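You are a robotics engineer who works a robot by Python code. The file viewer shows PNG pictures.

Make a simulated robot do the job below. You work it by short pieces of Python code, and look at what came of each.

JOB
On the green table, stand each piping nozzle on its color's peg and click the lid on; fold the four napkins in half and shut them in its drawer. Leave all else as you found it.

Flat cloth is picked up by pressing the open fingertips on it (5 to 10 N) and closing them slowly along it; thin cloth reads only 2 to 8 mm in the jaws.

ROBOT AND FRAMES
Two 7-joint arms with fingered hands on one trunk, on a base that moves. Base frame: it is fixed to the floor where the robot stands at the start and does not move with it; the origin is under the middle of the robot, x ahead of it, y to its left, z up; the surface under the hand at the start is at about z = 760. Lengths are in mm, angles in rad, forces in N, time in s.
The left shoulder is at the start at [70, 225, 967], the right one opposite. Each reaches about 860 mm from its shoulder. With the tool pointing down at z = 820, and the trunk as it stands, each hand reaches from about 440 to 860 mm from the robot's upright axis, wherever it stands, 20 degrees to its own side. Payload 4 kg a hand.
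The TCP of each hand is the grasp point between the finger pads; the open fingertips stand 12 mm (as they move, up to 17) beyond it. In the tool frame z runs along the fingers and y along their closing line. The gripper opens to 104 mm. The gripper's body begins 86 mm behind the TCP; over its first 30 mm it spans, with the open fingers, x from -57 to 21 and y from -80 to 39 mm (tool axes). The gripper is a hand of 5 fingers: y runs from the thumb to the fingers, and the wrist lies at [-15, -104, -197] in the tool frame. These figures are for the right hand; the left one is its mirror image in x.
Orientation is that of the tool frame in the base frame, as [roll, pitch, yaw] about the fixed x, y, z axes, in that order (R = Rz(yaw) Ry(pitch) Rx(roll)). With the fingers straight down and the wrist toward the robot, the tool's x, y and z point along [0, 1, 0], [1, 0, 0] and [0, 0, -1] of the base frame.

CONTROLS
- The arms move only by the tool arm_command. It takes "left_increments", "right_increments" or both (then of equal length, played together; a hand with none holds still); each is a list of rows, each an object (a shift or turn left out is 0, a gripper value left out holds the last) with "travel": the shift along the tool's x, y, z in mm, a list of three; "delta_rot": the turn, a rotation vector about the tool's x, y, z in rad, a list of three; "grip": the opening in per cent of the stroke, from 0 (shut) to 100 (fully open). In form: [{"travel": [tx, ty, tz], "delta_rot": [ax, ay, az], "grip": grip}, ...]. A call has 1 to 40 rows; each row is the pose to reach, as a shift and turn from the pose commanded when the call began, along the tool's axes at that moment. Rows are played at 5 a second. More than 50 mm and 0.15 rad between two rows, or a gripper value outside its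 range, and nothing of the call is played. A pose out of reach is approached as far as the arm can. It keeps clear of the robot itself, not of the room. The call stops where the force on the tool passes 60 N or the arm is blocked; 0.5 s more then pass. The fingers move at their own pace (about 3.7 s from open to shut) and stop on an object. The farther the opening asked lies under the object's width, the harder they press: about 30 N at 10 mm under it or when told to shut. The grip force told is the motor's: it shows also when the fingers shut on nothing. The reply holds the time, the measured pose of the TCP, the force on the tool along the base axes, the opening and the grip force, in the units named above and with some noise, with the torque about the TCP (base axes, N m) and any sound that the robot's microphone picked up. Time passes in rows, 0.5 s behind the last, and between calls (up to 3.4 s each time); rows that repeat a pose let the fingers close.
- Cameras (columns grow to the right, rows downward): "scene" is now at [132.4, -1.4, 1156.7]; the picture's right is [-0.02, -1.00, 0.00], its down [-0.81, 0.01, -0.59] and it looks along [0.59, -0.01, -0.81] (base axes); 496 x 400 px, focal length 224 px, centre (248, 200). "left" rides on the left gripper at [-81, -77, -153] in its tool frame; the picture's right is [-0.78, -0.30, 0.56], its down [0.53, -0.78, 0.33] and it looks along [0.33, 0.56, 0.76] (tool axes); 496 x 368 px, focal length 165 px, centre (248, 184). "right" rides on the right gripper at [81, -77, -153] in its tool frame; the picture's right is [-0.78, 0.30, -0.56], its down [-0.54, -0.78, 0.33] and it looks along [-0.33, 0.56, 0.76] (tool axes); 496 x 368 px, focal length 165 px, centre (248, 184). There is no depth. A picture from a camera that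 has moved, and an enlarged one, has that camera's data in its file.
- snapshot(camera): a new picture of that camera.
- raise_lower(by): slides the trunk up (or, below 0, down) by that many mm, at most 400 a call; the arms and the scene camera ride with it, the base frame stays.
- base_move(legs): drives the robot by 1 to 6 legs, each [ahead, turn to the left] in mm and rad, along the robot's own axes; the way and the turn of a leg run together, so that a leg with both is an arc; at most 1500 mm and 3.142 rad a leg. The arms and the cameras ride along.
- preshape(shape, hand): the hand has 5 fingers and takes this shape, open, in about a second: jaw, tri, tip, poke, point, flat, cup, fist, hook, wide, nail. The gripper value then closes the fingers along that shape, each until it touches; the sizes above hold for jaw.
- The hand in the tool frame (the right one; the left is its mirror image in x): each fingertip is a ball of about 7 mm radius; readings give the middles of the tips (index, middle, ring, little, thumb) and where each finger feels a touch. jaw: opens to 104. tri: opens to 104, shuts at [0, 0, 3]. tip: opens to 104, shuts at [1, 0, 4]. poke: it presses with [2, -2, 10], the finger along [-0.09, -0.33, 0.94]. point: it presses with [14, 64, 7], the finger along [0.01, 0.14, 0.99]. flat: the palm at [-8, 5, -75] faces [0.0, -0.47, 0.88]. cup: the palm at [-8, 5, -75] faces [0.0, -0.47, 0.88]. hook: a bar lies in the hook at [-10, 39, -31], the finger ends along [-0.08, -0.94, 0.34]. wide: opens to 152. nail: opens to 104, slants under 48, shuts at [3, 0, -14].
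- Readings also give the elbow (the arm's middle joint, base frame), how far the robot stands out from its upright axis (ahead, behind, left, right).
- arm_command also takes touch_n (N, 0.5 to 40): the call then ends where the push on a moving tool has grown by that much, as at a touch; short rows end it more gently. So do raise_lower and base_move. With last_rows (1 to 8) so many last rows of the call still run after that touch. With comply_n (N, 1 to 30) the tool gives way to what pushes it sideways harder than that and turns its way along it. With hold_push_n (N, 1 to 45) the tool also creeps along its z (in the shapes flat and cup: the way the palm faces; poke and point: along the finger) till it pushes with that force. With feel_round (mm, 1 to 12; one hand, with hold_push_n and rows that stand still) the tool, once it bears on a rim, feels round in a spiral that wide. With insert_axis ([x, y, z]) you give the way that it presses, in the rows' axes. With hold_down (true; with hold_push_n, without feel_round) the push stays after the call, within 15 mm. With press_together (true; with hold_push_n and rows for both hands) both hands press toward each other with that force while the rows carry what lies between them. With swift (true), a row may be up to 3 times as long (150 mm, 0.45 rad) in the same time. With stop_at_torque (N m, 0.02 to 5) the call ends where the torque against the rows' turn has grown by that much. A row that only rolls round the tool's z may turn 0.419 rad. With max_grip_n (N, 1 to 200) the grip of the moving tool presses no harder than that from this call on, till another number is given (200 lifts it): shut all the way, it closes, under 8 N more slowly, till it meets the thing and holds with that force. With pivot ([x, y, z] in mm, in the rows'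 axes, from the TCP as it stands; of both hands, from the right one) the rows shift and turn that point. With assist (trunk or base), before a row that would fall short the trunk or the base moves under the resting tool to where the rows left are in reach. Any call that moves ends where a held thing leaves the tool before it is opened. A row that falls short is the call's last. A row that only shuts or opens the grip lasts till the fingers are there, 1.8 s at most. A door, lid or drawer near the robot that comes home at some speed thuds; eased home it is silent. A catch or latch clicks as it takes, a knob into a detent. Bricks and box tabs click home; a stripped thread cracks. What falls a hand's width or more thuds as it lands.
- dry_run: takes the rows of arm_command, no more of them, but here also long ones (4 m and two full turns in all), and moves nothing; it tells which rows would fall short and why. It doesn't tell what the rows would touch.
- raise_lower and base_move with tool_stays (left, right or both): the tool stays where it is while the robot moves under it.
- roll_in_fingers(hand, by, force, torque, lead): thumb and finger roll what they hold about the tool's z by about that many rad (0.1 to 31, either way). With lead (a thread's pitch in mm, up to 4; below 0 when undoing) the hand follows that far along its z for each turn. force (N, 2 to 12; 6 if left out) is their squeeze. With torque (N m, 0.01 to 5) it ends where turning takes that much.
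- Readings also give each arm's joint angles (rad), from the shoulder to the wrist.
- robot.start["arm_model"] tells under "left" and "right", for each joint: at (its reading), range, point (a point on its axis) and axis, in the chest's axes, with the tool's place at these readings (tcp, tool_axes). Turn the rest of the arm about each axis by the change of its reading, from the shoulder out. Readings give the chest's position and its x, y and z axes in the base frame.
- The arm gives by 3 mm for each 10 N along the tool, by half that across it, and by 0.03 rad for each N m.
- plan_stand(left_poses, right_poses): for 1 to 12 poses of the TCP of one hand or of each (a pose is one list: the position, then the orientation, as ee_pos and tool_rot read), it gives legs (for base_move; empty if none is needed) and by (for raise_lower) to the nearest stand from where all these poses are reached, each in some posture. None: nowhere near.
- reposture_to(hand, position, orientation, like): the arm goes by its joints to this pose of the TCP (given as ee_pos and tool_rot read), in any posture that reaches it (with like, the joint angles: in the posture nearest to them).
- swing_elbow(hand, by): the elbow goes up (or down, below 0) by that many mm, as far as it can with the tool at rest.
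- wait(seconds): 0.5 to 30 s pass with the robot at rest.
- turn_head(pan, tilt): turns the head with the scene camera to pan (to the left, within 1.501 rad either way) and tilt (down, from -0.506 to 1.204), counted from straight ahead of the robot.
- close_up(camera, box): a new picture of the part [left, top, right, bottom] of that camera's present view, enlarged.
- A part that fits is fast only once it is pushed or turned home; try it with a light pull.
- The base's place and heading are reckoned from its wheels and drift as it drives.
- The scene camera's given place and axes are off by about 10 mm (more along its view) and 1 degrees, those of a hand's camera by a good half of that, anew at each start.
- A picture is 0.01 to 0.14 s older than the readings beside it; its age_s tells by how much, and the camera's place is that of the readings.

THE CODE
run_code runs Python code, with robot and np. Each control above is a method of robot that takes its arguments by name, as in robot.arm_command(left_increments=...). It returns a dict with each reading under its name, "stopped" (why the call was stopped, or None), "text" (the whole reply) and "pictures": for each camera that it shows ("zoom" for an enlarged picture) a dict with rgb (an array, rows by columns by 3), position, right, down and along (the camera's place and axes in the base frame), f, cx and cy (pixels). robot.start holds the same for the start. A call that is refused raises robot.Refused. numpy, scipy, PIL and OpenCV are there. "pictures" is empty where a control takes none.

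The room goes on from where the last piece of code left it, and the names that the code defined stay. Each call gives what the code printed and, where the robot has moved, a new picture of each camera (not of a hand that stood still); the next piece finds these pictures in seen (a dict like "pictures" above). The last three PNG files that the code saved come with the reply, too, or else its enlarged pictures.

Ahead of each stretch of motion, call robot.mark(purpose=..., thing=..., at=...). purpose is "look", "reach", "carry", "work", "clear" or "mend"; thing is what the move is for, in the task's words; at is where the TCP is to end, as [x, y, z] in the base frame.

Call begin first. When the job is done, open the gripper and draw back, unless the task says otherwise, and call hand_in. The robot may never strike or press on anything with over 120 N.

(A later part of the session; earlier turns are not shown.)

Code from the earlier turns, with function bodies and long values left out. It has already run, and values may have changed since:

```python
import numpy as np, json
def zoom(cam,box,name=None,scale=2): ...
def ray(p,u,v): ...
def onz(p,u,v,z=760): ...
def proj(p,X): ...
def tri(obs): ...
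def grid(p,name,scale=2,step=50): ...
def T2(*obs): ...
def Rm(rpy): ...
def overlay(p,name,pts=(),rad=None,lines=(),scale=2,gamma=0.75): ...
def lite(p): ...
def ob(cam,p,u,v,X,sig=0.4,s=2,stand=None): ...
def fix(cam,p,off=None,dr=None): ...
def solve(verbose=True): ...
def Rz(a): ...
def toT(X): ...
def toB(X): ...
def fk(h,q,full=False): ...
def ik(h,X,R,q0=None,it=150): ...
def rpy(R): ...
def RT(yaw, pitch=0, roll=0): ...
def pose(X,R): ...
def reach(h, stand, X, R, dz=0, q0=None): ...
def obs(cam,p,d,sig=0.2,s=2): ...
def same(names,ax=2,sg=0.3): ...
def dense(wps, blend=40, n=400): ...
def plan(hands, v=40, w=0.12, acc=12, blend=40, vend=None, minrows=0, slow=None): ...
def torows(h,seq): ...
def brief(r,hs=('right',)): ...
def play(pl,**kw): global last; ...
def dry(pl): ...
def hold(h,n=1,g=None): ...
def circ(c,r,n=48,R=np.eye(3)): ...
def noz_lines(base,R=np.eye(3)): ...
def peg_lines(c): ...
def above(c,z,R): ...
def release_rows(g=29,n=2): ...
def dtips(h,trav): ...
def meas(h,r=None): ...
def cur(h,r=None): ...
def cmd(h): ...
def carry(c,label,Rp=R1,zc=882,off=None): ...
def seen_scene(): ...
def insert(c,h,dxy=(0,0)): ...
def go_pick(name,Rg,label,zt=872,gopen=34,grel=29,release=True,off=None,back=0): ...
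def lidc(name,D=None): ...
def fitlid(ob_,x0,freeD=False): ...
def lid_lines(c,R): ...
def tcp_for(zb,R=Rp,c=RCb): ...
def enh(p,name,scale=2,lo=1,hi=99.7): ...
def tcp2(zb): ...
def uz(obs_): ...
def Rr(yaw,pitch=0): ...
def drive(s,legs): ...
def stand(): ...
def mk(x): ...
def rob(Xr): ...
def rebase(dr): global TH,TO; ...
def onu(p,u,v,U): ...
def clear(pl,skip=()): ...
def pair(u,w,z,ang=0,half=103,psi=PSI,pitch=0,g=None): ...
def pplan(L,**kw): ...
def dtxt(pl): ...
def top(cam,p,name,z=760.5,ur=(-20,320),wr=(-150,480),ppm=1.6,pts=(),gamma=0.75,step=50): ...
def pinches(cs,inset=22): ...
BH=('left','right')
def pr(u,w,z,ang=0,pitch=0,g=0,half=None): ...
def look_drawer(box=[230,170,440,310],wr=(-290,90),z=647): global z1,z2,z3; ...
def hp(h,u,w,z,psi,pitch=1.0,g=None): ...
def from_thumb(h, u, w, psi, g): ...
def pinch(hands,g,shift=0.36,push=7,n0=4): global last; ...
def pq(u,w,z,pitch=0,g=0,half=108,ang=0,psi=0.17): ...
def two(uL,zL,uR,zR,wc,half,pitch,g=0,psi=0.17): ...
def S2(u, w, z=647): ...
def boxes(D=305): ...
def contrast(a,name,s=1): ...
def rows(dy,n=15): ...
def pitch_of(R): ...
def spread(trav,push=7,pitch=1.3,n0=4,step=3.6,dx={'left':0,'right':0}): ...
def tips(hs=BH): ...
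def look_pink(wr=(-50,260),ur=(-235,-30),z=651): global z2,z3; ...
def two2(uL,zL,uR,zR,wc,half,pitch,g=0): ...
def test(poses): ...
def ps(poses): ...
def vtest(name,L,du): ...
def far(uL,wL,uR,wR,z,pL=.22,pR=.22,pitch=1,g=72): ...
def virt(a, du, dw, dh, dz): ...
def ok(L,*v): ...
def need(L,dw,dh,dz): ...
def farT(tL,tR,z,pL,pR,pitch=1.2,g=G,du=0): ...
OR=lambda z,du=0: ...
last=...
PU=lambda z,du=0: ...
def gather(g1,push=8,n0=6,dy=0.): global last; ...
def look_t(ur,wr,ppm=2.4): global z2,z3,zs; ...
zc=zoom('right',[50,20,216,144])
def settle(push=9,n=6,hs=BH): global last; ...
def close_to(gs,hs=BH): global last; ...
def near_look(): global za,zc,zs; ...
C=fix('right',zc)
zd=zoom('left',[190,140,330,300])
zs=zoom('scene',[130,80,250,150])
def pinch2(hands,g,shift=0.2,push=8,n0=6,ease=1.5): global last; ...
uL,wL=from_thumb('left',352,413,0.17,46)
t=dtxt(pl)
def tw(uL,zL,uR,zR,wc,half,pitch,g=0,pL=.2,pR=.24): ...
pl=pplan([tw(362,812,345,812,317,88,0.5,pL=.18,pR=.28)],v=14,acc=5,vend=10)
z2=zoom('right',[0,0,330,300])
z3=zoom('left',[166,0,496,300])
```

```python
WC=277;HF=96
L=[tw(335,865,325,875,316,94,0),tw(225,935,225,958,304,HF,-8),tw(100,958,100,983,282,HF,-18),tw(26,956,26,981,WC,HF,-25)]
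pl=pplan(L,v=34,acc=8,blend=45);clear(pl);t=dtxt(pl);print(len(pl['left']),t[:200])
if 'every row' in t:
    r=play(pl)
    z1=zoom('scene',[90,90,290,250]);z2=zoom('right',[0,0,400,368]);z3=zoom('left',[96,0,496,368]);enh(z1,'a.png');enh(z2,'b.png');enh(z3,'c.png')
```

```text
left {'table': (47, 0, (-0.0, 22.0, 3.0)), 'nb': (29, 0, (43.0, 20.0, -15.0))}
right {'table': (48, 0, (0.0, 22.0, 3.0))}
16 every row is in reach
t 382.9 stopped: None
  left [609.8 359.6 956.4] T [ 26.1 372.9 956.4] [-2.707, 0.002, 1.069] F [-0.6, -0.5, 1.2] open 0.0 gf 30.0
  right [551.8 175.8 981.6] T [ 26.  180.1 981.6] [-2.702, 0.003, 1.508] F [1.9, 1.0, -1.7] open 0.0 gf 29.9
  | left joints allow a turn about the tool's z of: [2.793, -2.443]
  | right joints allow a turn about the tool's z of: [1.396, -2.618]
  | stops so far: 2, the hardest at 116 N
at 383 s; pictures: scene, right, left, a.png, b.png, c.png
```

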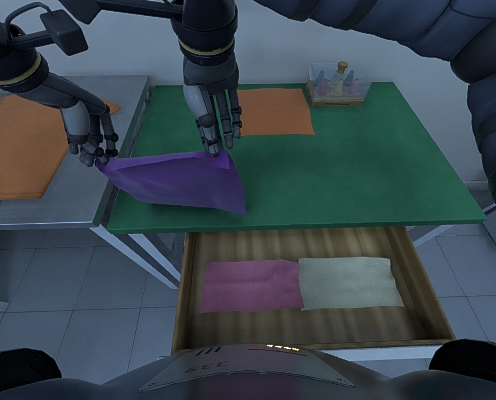

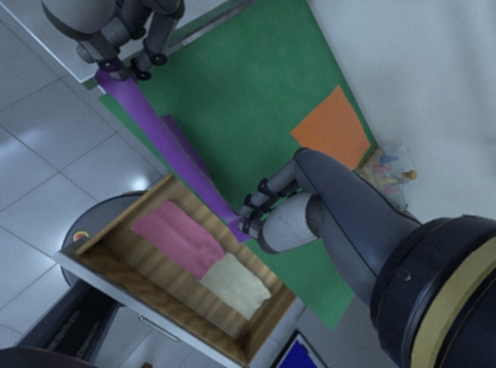

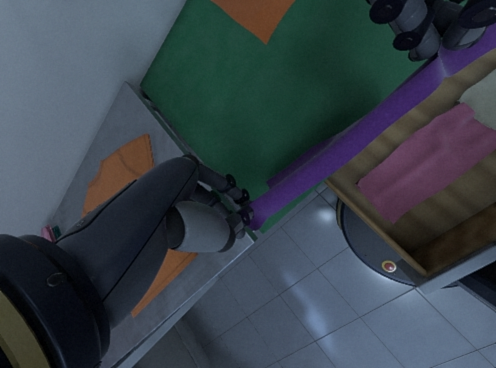

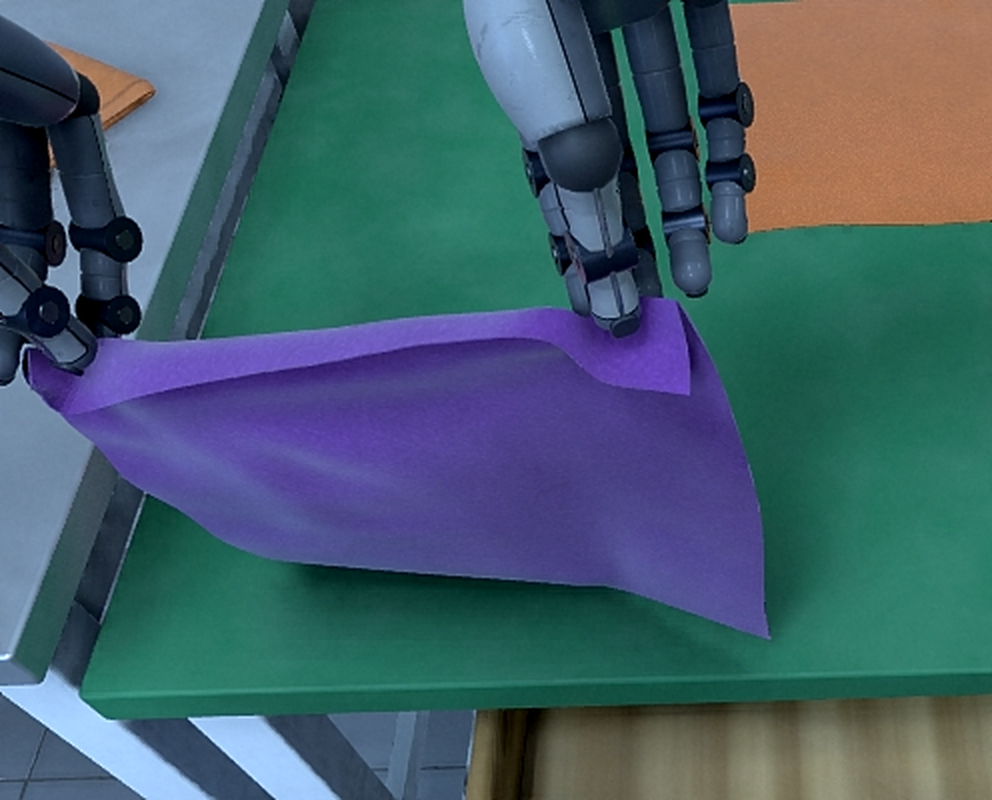

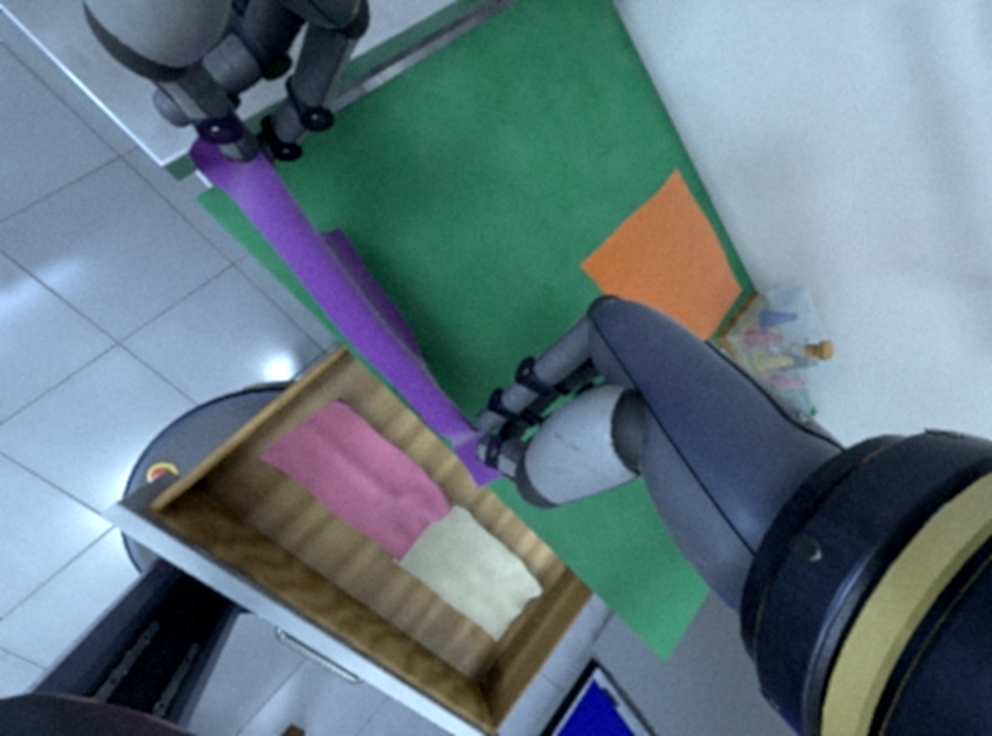

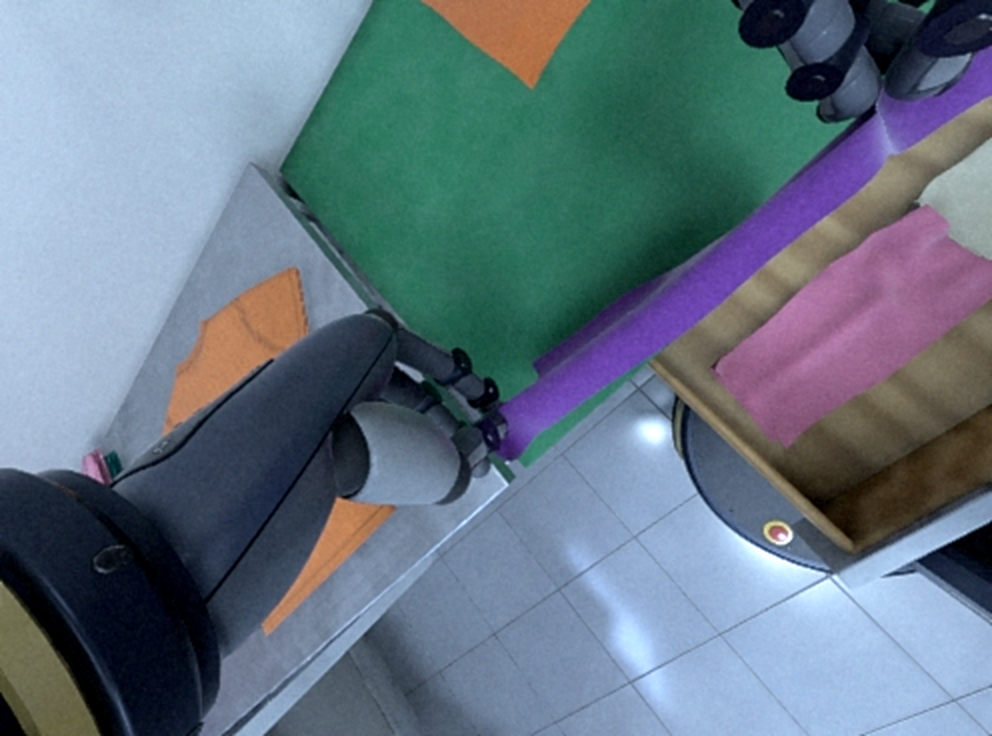

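```python
R2=fix('right',z2);L2=fix('left',z3);S1=fix('scene',z1)
X,e=T2((R2,343,231),(L2,533,362));print('left corner',toT(X),e)
o,d=ray(S1,770/2,638/2)
for z in (760,770,780,790,800): print(z,toT(onz(S1,770/2,638/2,z)),toT(onz(S1,610/2,586/2,z)),toT(onz(S1,290/2,562/2,z)))
tips()
```

```text
left corner [ 84.3 371.1 733.5] [1.0, 1.0]
760 [ 15.2 130.5 760. ] [ 47.4 210.1 760. ] [ 67.1 373.6 760. ]
770 [  9.8 130.6 770. ] [ 41.4 208.4 770. ] [ 60.6 368.6 770. ]
780 [  4.4 130.6 780. ] [ 35.3 206.8 780. ] [ 54.2 363.5 780. ]
790 [ -1.  130.7 790. ] [ 29.2 205.2 790. ] [ 47.7 358.5 790. ]
800 [ -6.3 130.7 800. ] [ 23.2 203.6 800. ] [ 41.2 353.5 800. ]
left [[34.0, 362.0, 947.0], [19.0, 385.0, 963.0], [30.0, 400.0, 956.0], [41.0, 414.0, 967.0], [30.0, 365.0, 956.0]]
right [[22.0, 185.0, 980.0], [26.0, 170.0, 980.0], [32.0, 153.0, 981.0], [44.0, 139.0, 992.0], [13.0, 177.0, 986.0]]
at 383 s; pictures: none, as the robot has not moved
```

```python
L=[tw(22,1000,28,998,WC,HF,-25)]
pl=pplan(L,v=14,acc=5);t=dtxt(pl);print(len(pl['left']),t[:200])
if 'every row' in t:
    r=play(pl)
    z1=zoom('scene',[70,90,290,250]);z2=zoom('right',[0,0,400,368]);enh(z1,'a.png');enh(z2,'b.png')
```

```text
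6 every row is in reach
t 384.9 stopped: None
  left [ 606.   360.8 1000.5] T [  22.1  372.9 1000.5] [-2.707, 0.002, 1.069] F [0.6, -0.9, -0.3] open 0.0 gf 30.1
  right [554.7 176.  998.2] T [ 28.7 181.2 998.2] [-2.7, 0.003, 1.508] F [-1.5, 1.1, -0.7] open 0.0 gf 29.7
  | left joints allow a turn about the tool's z of: [2.269, -2.269]
  | right joints allow a turn about the tool's z of: [1.396, -2.618]
  | stops so far: 2, the hardest at 116 N
at 386 s; pictures: scene, right, left, a.png, b.png
```

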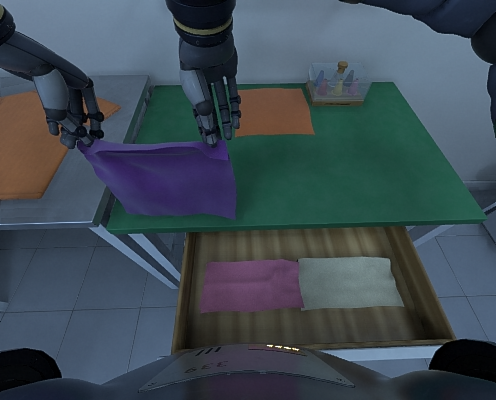

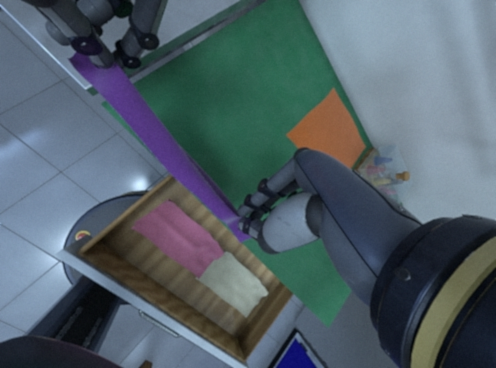

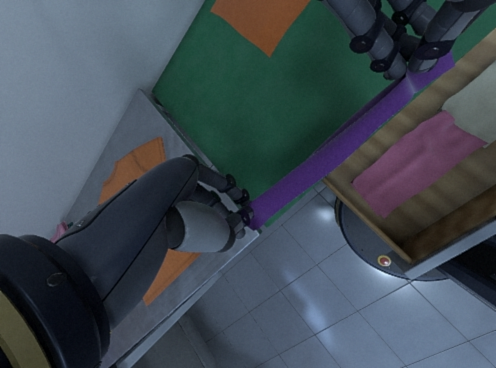

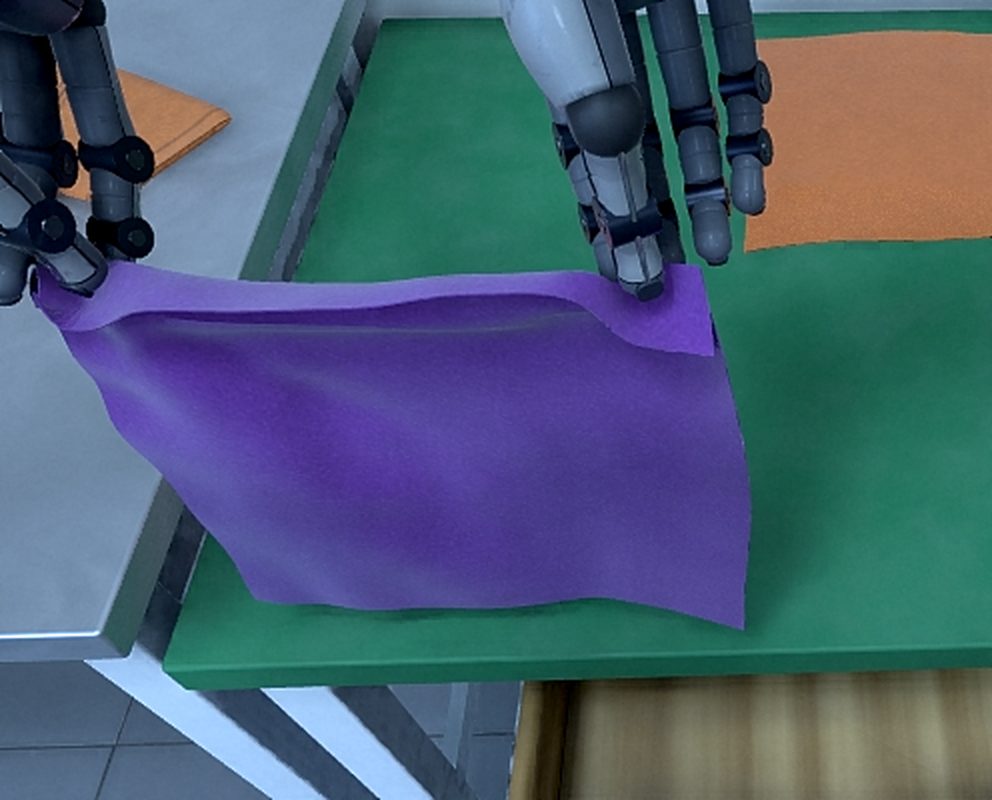

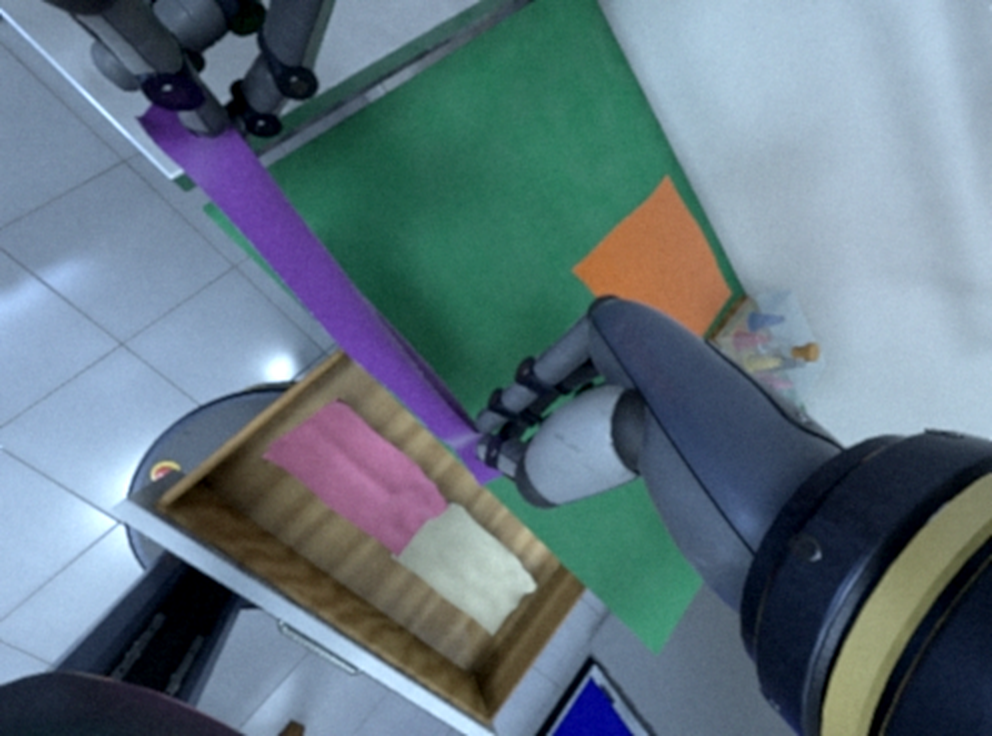

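```python
L=[tw(34,986,38,982,WC,HF,-23),tw(66,955,68,950,WC,HF,-16),tw(168,852,168,846,WC,HF,0)]
pl=pplan(L,v=20,acc=6,blend=25);clear(pl);t=dtxt(pl);print(len(pl['left']),t[:200])
def look_tab(ur,wr,box,z=761.5,ppm=2.8):
    global z1,z2,z3
    z1=zoom('scene',box);z2=zoom('right',[0,0,400,368]);z3=zoom('left',[96,0,496,368])
    _=top('scene',z1,'a.png',z=z,ur=ur,wr=wr,ppm=ppm,step=25);enh(z2,'b.png');enh(z3,'c.png')
if 'every row' in t:
    robot.mark(purpose='work',thing='purple napkin',at=toB([168,WC-HF,846]).tolist())
    r=play(pl)
    look_tab((-10,230),(110,450),[100,120,270,240])
```

```text
left {}
right {}
13 every row is in reach
t 389.2 stopped: None
  left [745.  317.5 852.2] T [167.7 373.3 852.2] [-3.14, -0.002, 1.061] F [-1.3, 1.2, 0.2] open 0.0 gf 30.2
  right [687.8 134.3 845.8] T [168.2 181.4 845.8] [3.14, 0.004, 1.506] F [-0.6, 0.4, 1.9] open 0.0 gf 30.2
  | left joints allow a turn about the tool's z of: [3.491, -2.269]
  | right joints allow a turn about the tool's z of: [1.92, -2.618]
  | stops so far: 2, the hardest at 116 N
at 389 s; pictures: scene, right, left, a.png, b.png, c.png
```

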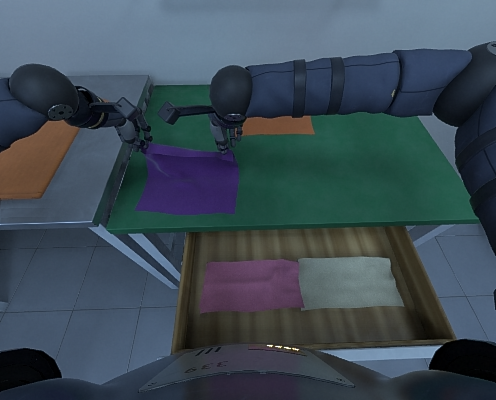

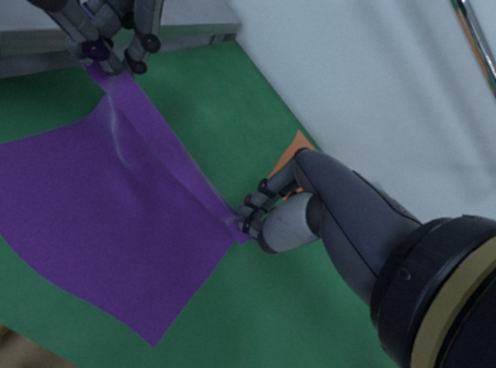

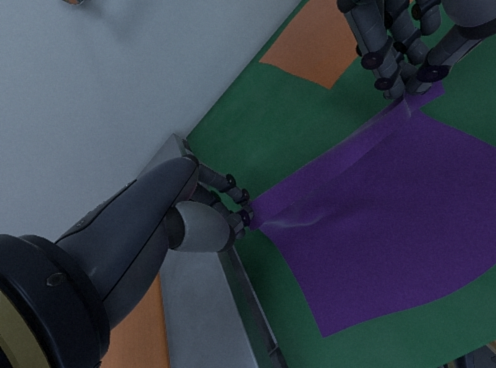

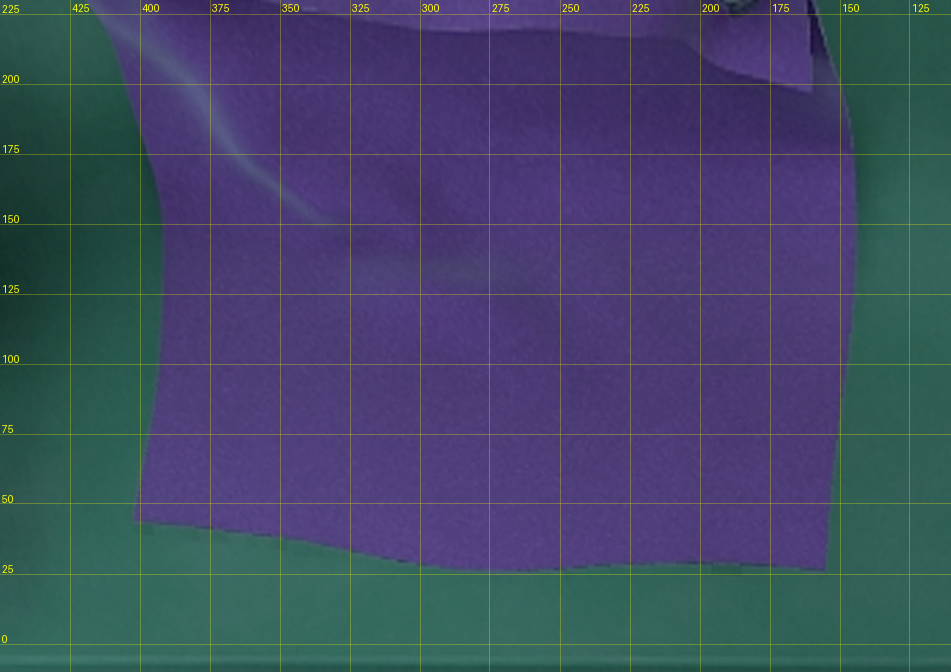

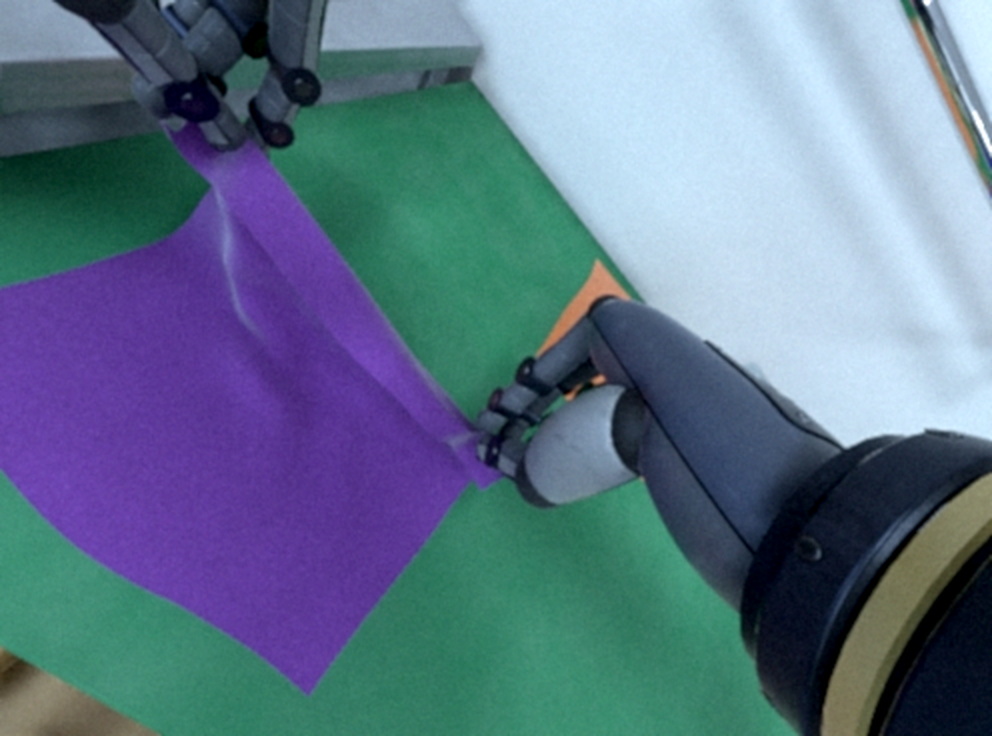

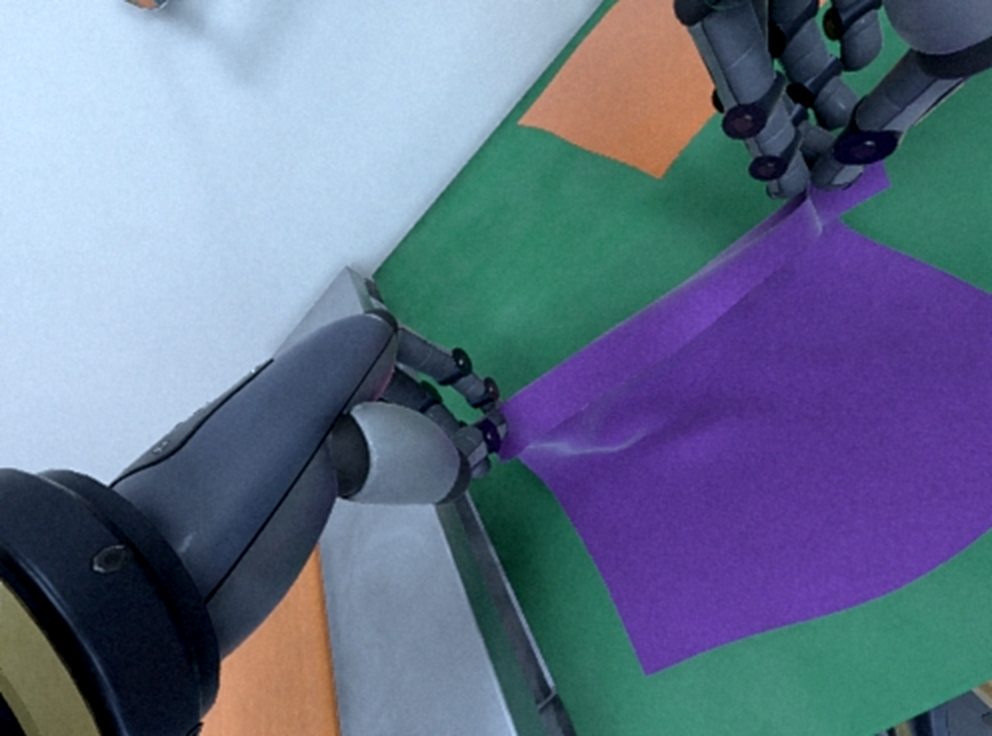

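```python
L=[tw(138,826,128,826,WC-1,HF,0),tw(98,788,72,788,WC-1,HF,0)]
pl=pplan(L,v=16,acc=6,blend=25);clear(pl);t=dtxt(pl);print(len(pl['left']),t[:200])
if 'every row' in t:
    robot.mark(purpose='work',thing='purple napkin',at=toB([72,WC-HF,788]).tolist())
    r=play(pl)
    look_tab((-10,230),(110,450),[100,120,270,240],z=766)
```

```text
left {'table': (18, 8, (-0.0, 22.0, 3.0)), 'nb': (47, 8, (43.0, 20.0, -15.0))}
right {'table': (18, 8, (0.0, 22.0, 3.0))}
9 every row is in reach
t 391.7 stopped: None
  left [678.1 337.4 788.7] T [ 97.9 372.2 788.7] [-3.14, -0.002, 1.061] F [-0.9, -1.0, 0.1] open 0.0 gf 30.2
  right [596.  162.4 788.2] T [ 72.2 180.6 788.2] [3.14, 0.002, 1.504] F [1.9, 0.4, 1.6] open 0.0 gf 30.6
  | left joints allow a turn about the tool's z of: [3.84, -1.92]
  | right joints allow a turn about the tool's z of: [1.571, -1.047]
  | stops so far: 2, the hardest at 116 N
at 392 s; pictures: scene, right, left, a.png, b.png, c.png
```

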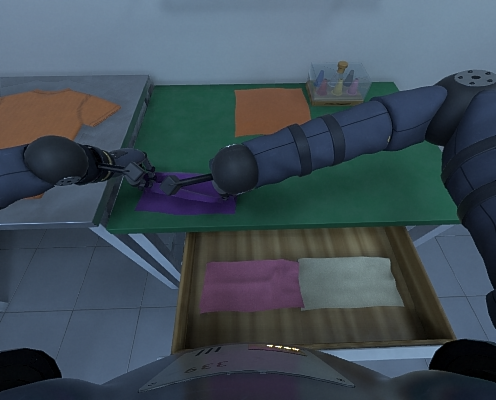

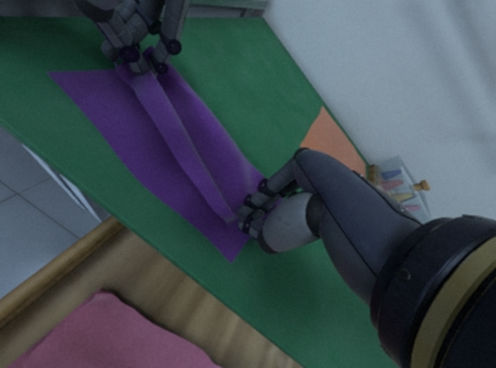

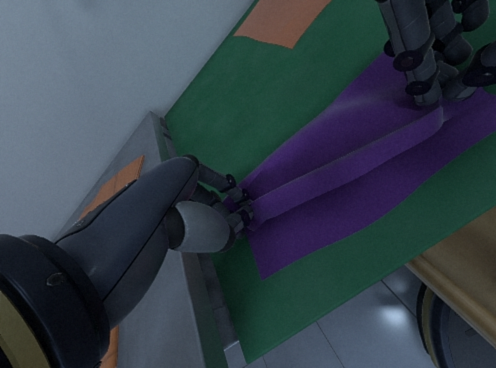

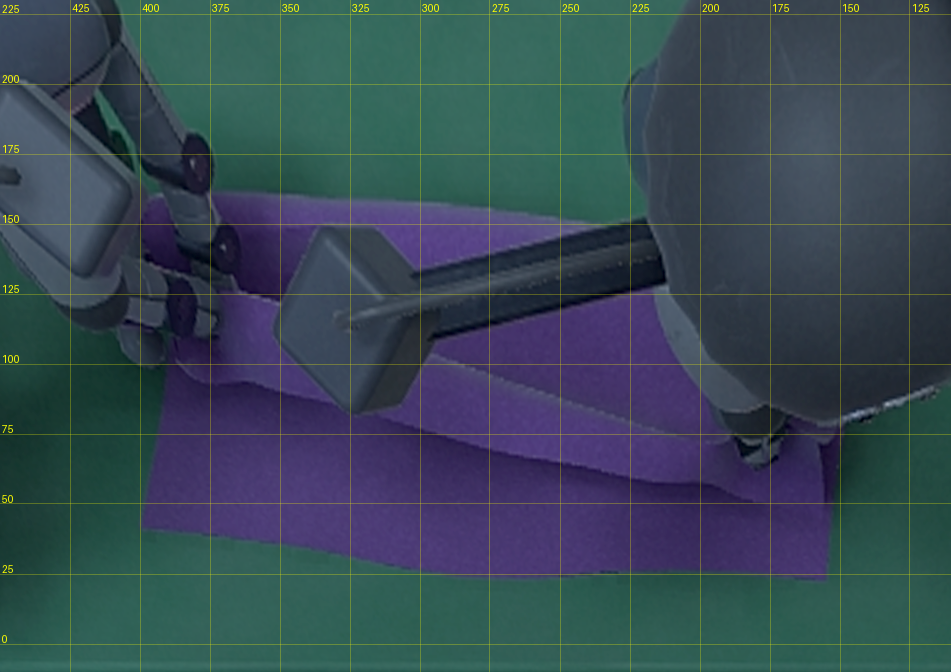

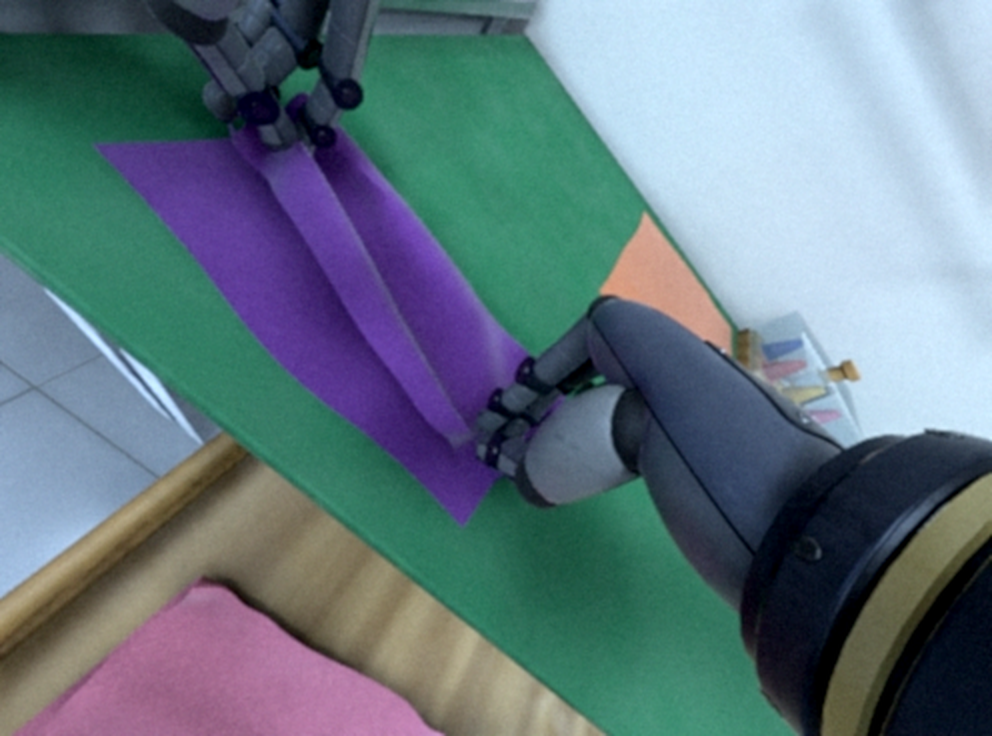

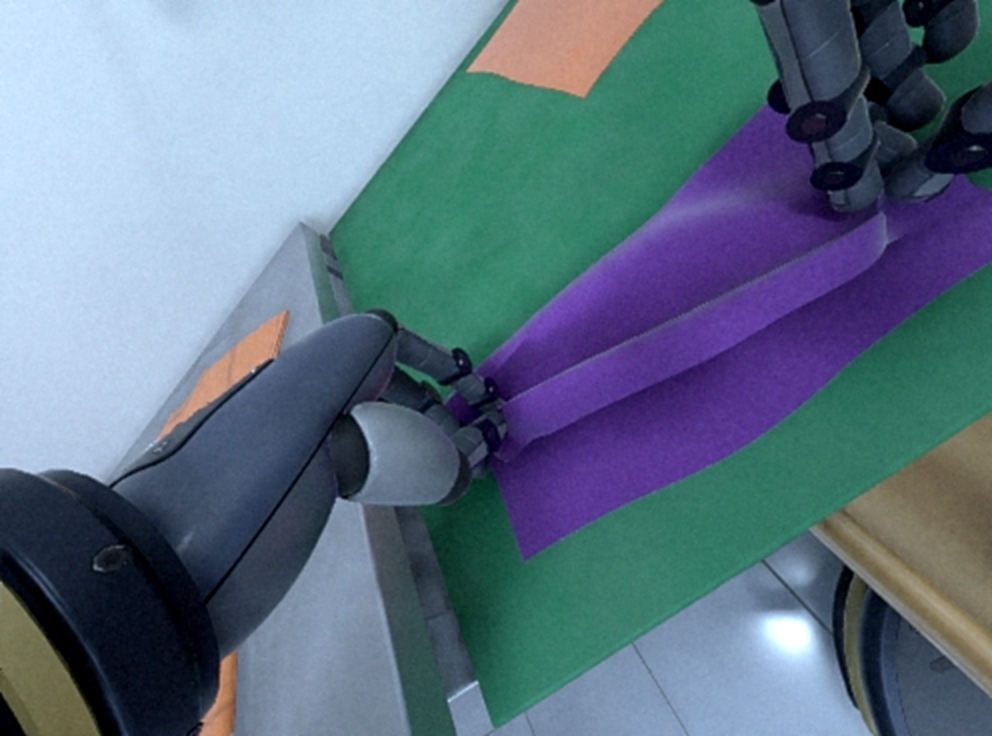

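```python
L2=fix('left',z3)
print([np.round(toT(onz(L2,u/2,v/2,768))).tolist() for u,v in ((765,107),(660,212),(560,295),(480,370))])
a=pplan([tw(86,787,60,787,WC-1,HF,0,32)],v=2.5,acc=3,minrows=7)
b=pplan([tw(86,787,60,787,WC-1,HF,0,32),tw(76,800,52,800,WC-1,HF,0,32),tw(85,845,70,845,WC-15,HF,0,46)],v=18,acc=7,blend=15,vend=10)
pl={h:a[h]+b[h][2:] for h in BH};print(len(b['left']),[np.round(toT(x[0])).tolist() for x in pl['left']])
clear(pl)
robot.mark(purpose='clear',thing='purple napkin',at=toB([70,WC-15-HF,845]).tolist())
r=play(pl)
z2=zoom('right',[0,0,400,368]);z3=zoom('left',[96,0,496,368]);enh(z2,'b.png');enh(z3,'c.png')
_=top('left',z3,'a.png',z=764,ur=(0,200),wr=(120,440),ppm=3,step=25)
```

```text
[[149.0, 143.0, 768.0], [147.0, 215.0, 768.0], [155.0, 288.0, 768.0], [157.0, 362.0, 768.0]]
6 [[97.0, 372.0, 788.0], [95.0, 372.0, 788.0], [93.0, 372.0, 788.0], [91.0, 372.0, 787.0], [89.0, 372.0, 787.0], [88.0, 372.0, 787.0], [86.0, 372.0, 787.0], [78.0, 370.0, 806.0], [80.0, 366.0, 820.0], [83.0, 361.0, 835.0], [85.0, 358.0, 845.0]]
left {'table': (17, 3, (-0.0, 22.0, 3.0)), 'nb': (47, 6, (43.0, 20.0, -15.0))}
right {'table': (17, 4, (0.0, 22.0, 3.0))}
t 394.4 stopped: None
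  left [661.  328.3 845.5] T [ 84.3 358.4 845.5] [-3.14, -0.002, 1.061] F [0.0, -1.2, -0.4] open 47.1 gf 0.0
  right [590.3 148.8 844.9] T [ 70.8 166.  844.9] [3.14, 0.004, 1.506] F [-0.3, -0.9, -0.9] open 46.2 gf 0.1
  | left joints allow a turn about the tool's z of: [3.84, -1.92]
  | right joints allow a turn about the tool's z of: [1.745, -4.189]
  | stops so far: 2, the hardest at 116 N
at 394 s; pictures: scene, right, left, b.png, c.png, a.png
```

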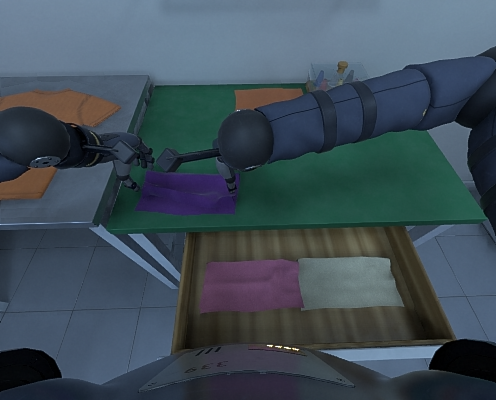

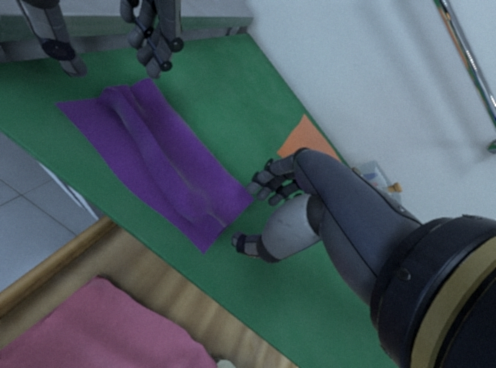

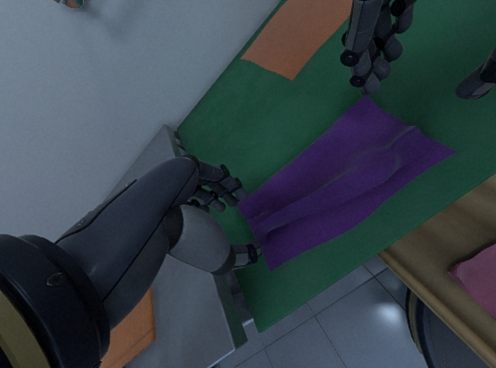

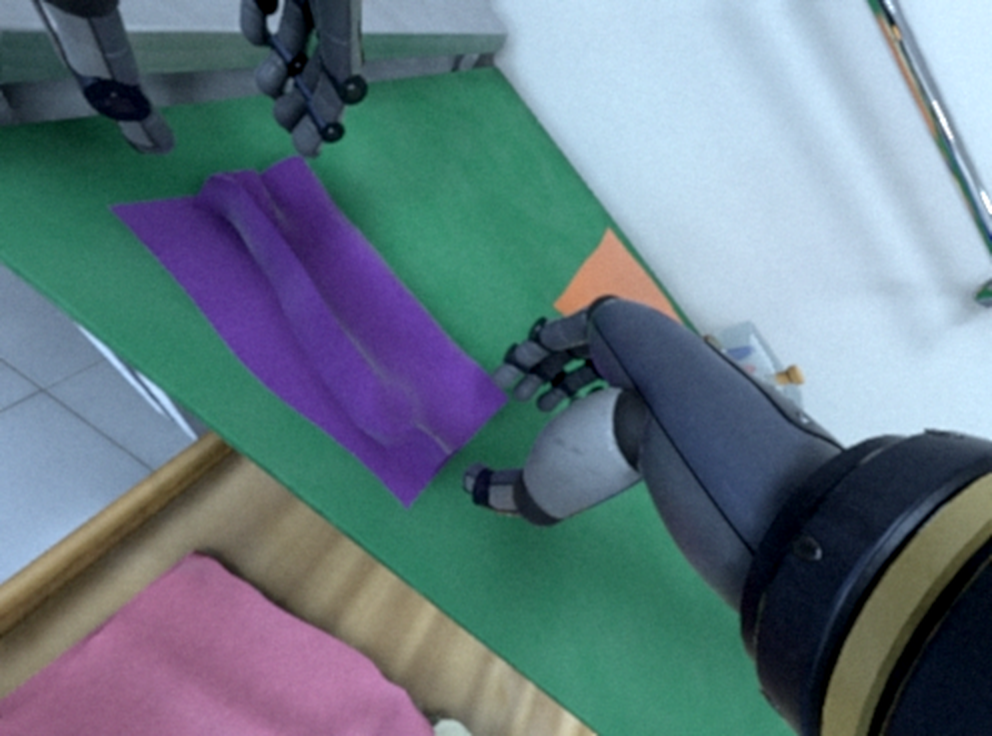

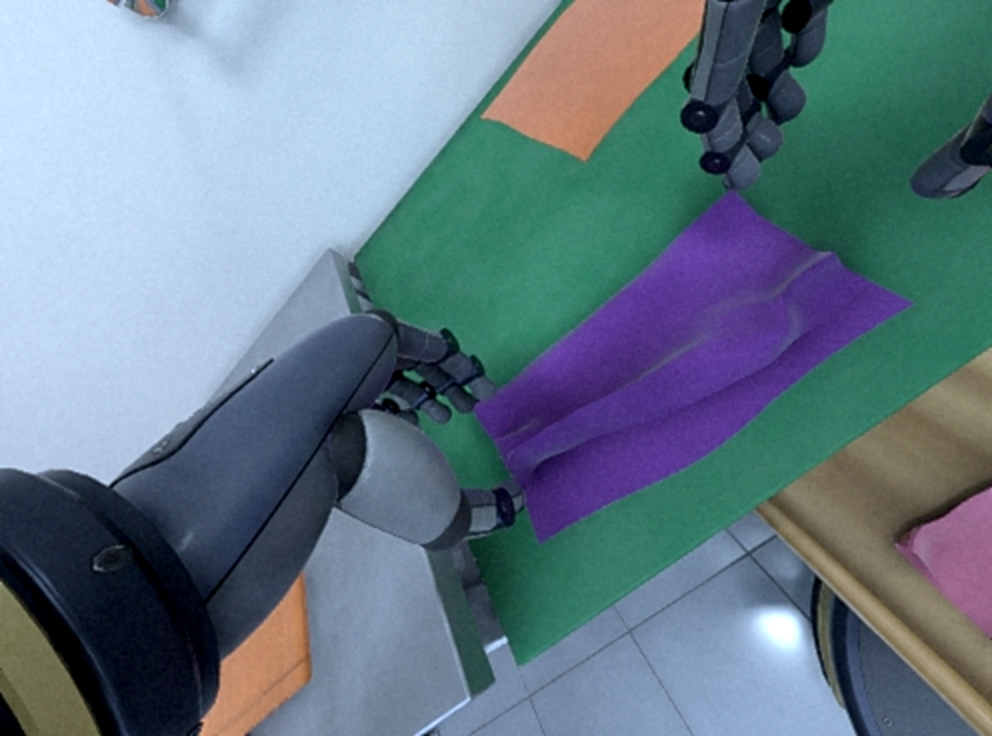

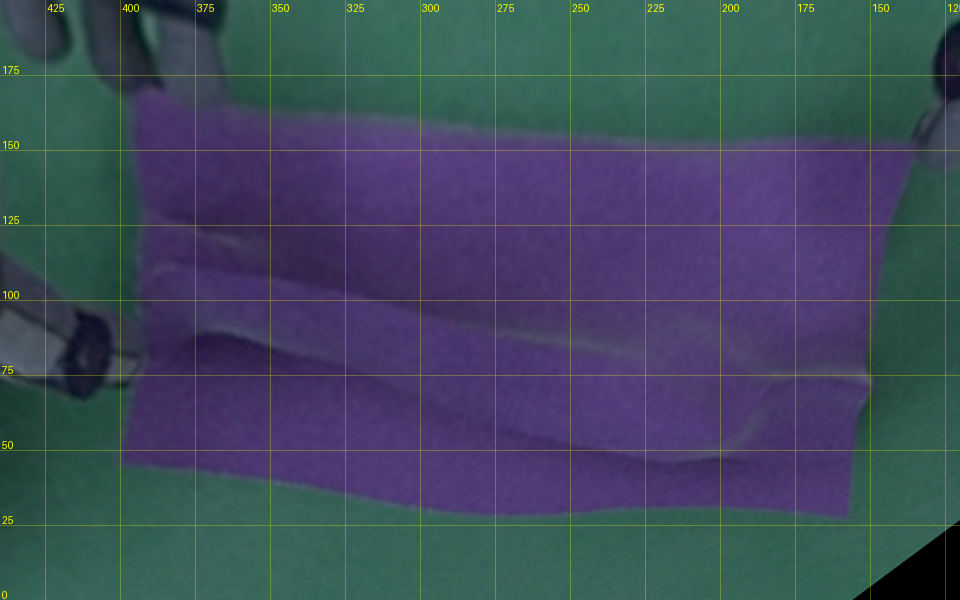

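```python
G=54
def OR(z,du=0):
    uL,wL=from_thumb('left',312,132,.22,G);uR,wR=from_thumb('right',315,-72,.22,G)
    return {'left':hp('left',uL+du,wL,z,.22,0.4,G),'right':hp('right',uR+du,wR,z,.22,0.7,G)}
L=[tw(220,850,220,850,110,95,0,G,.22,.22),OR(815,-12),OR(790),OR(775.5)]
pl=pplan(L,v=40,acc=11,blend=35,slow={3:9});clear(pl);t=dtxt(pl);print(len(pl['left']),t[:200])
if 'every row' in t:
    robot.mark(purpose='reach',thing='orange napkin',at=OR(772)['right'][0].tolist())
    r=play(pl);tips()
    look_t((270,590),(-140,200))
```

```text
left {'table': (6, 14, (-0.0, 22.0, 3.0))}
right {'table': (6, 14, (0.0, 22.0, 3.0)), 'lid': (43, 13, (-45.0, 35.0, -40.0))}
15 every row is in reach
t 397.9 stopped: None
  left [841.7  26.4 775.8] T [347.4 124.7 775.8] [3.133, 0.002, 1.042] F [0.5, -1.1, -1.2] open 55.8 gf 0.0
  right [ 788.2 -154.6  775.4] T [350.7 -64.  775.4] [3.133, 0.0, 1.485] F [0.3, -0.3, 1.1] open 54.6 gf 0.0
  | left joints allow a turn about the tool's z of: [0.873, -0.873]
  | right joints allow a turn about the tool's z of: [1.571, -0.873]
  | stops so far: 2, the hardest at 116 N
left [[380.0, 111.0, 773.0], [383.0, 128.0, 772.0], [388.0, 143.0, 775.0], [395.0, 158.0, 788.0], [312.0, 133.0, 772.0]]
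right [[385.0, -50.0, 771.0], [387.0, -68.0, 772.0], [392.0, -83.0, 775.0], [397.0, -99.0, 787.0], [316.0, -73.0, 772.0]]
at 398 s; pictures: scene, right, left, b.png, c.png, a.png
```

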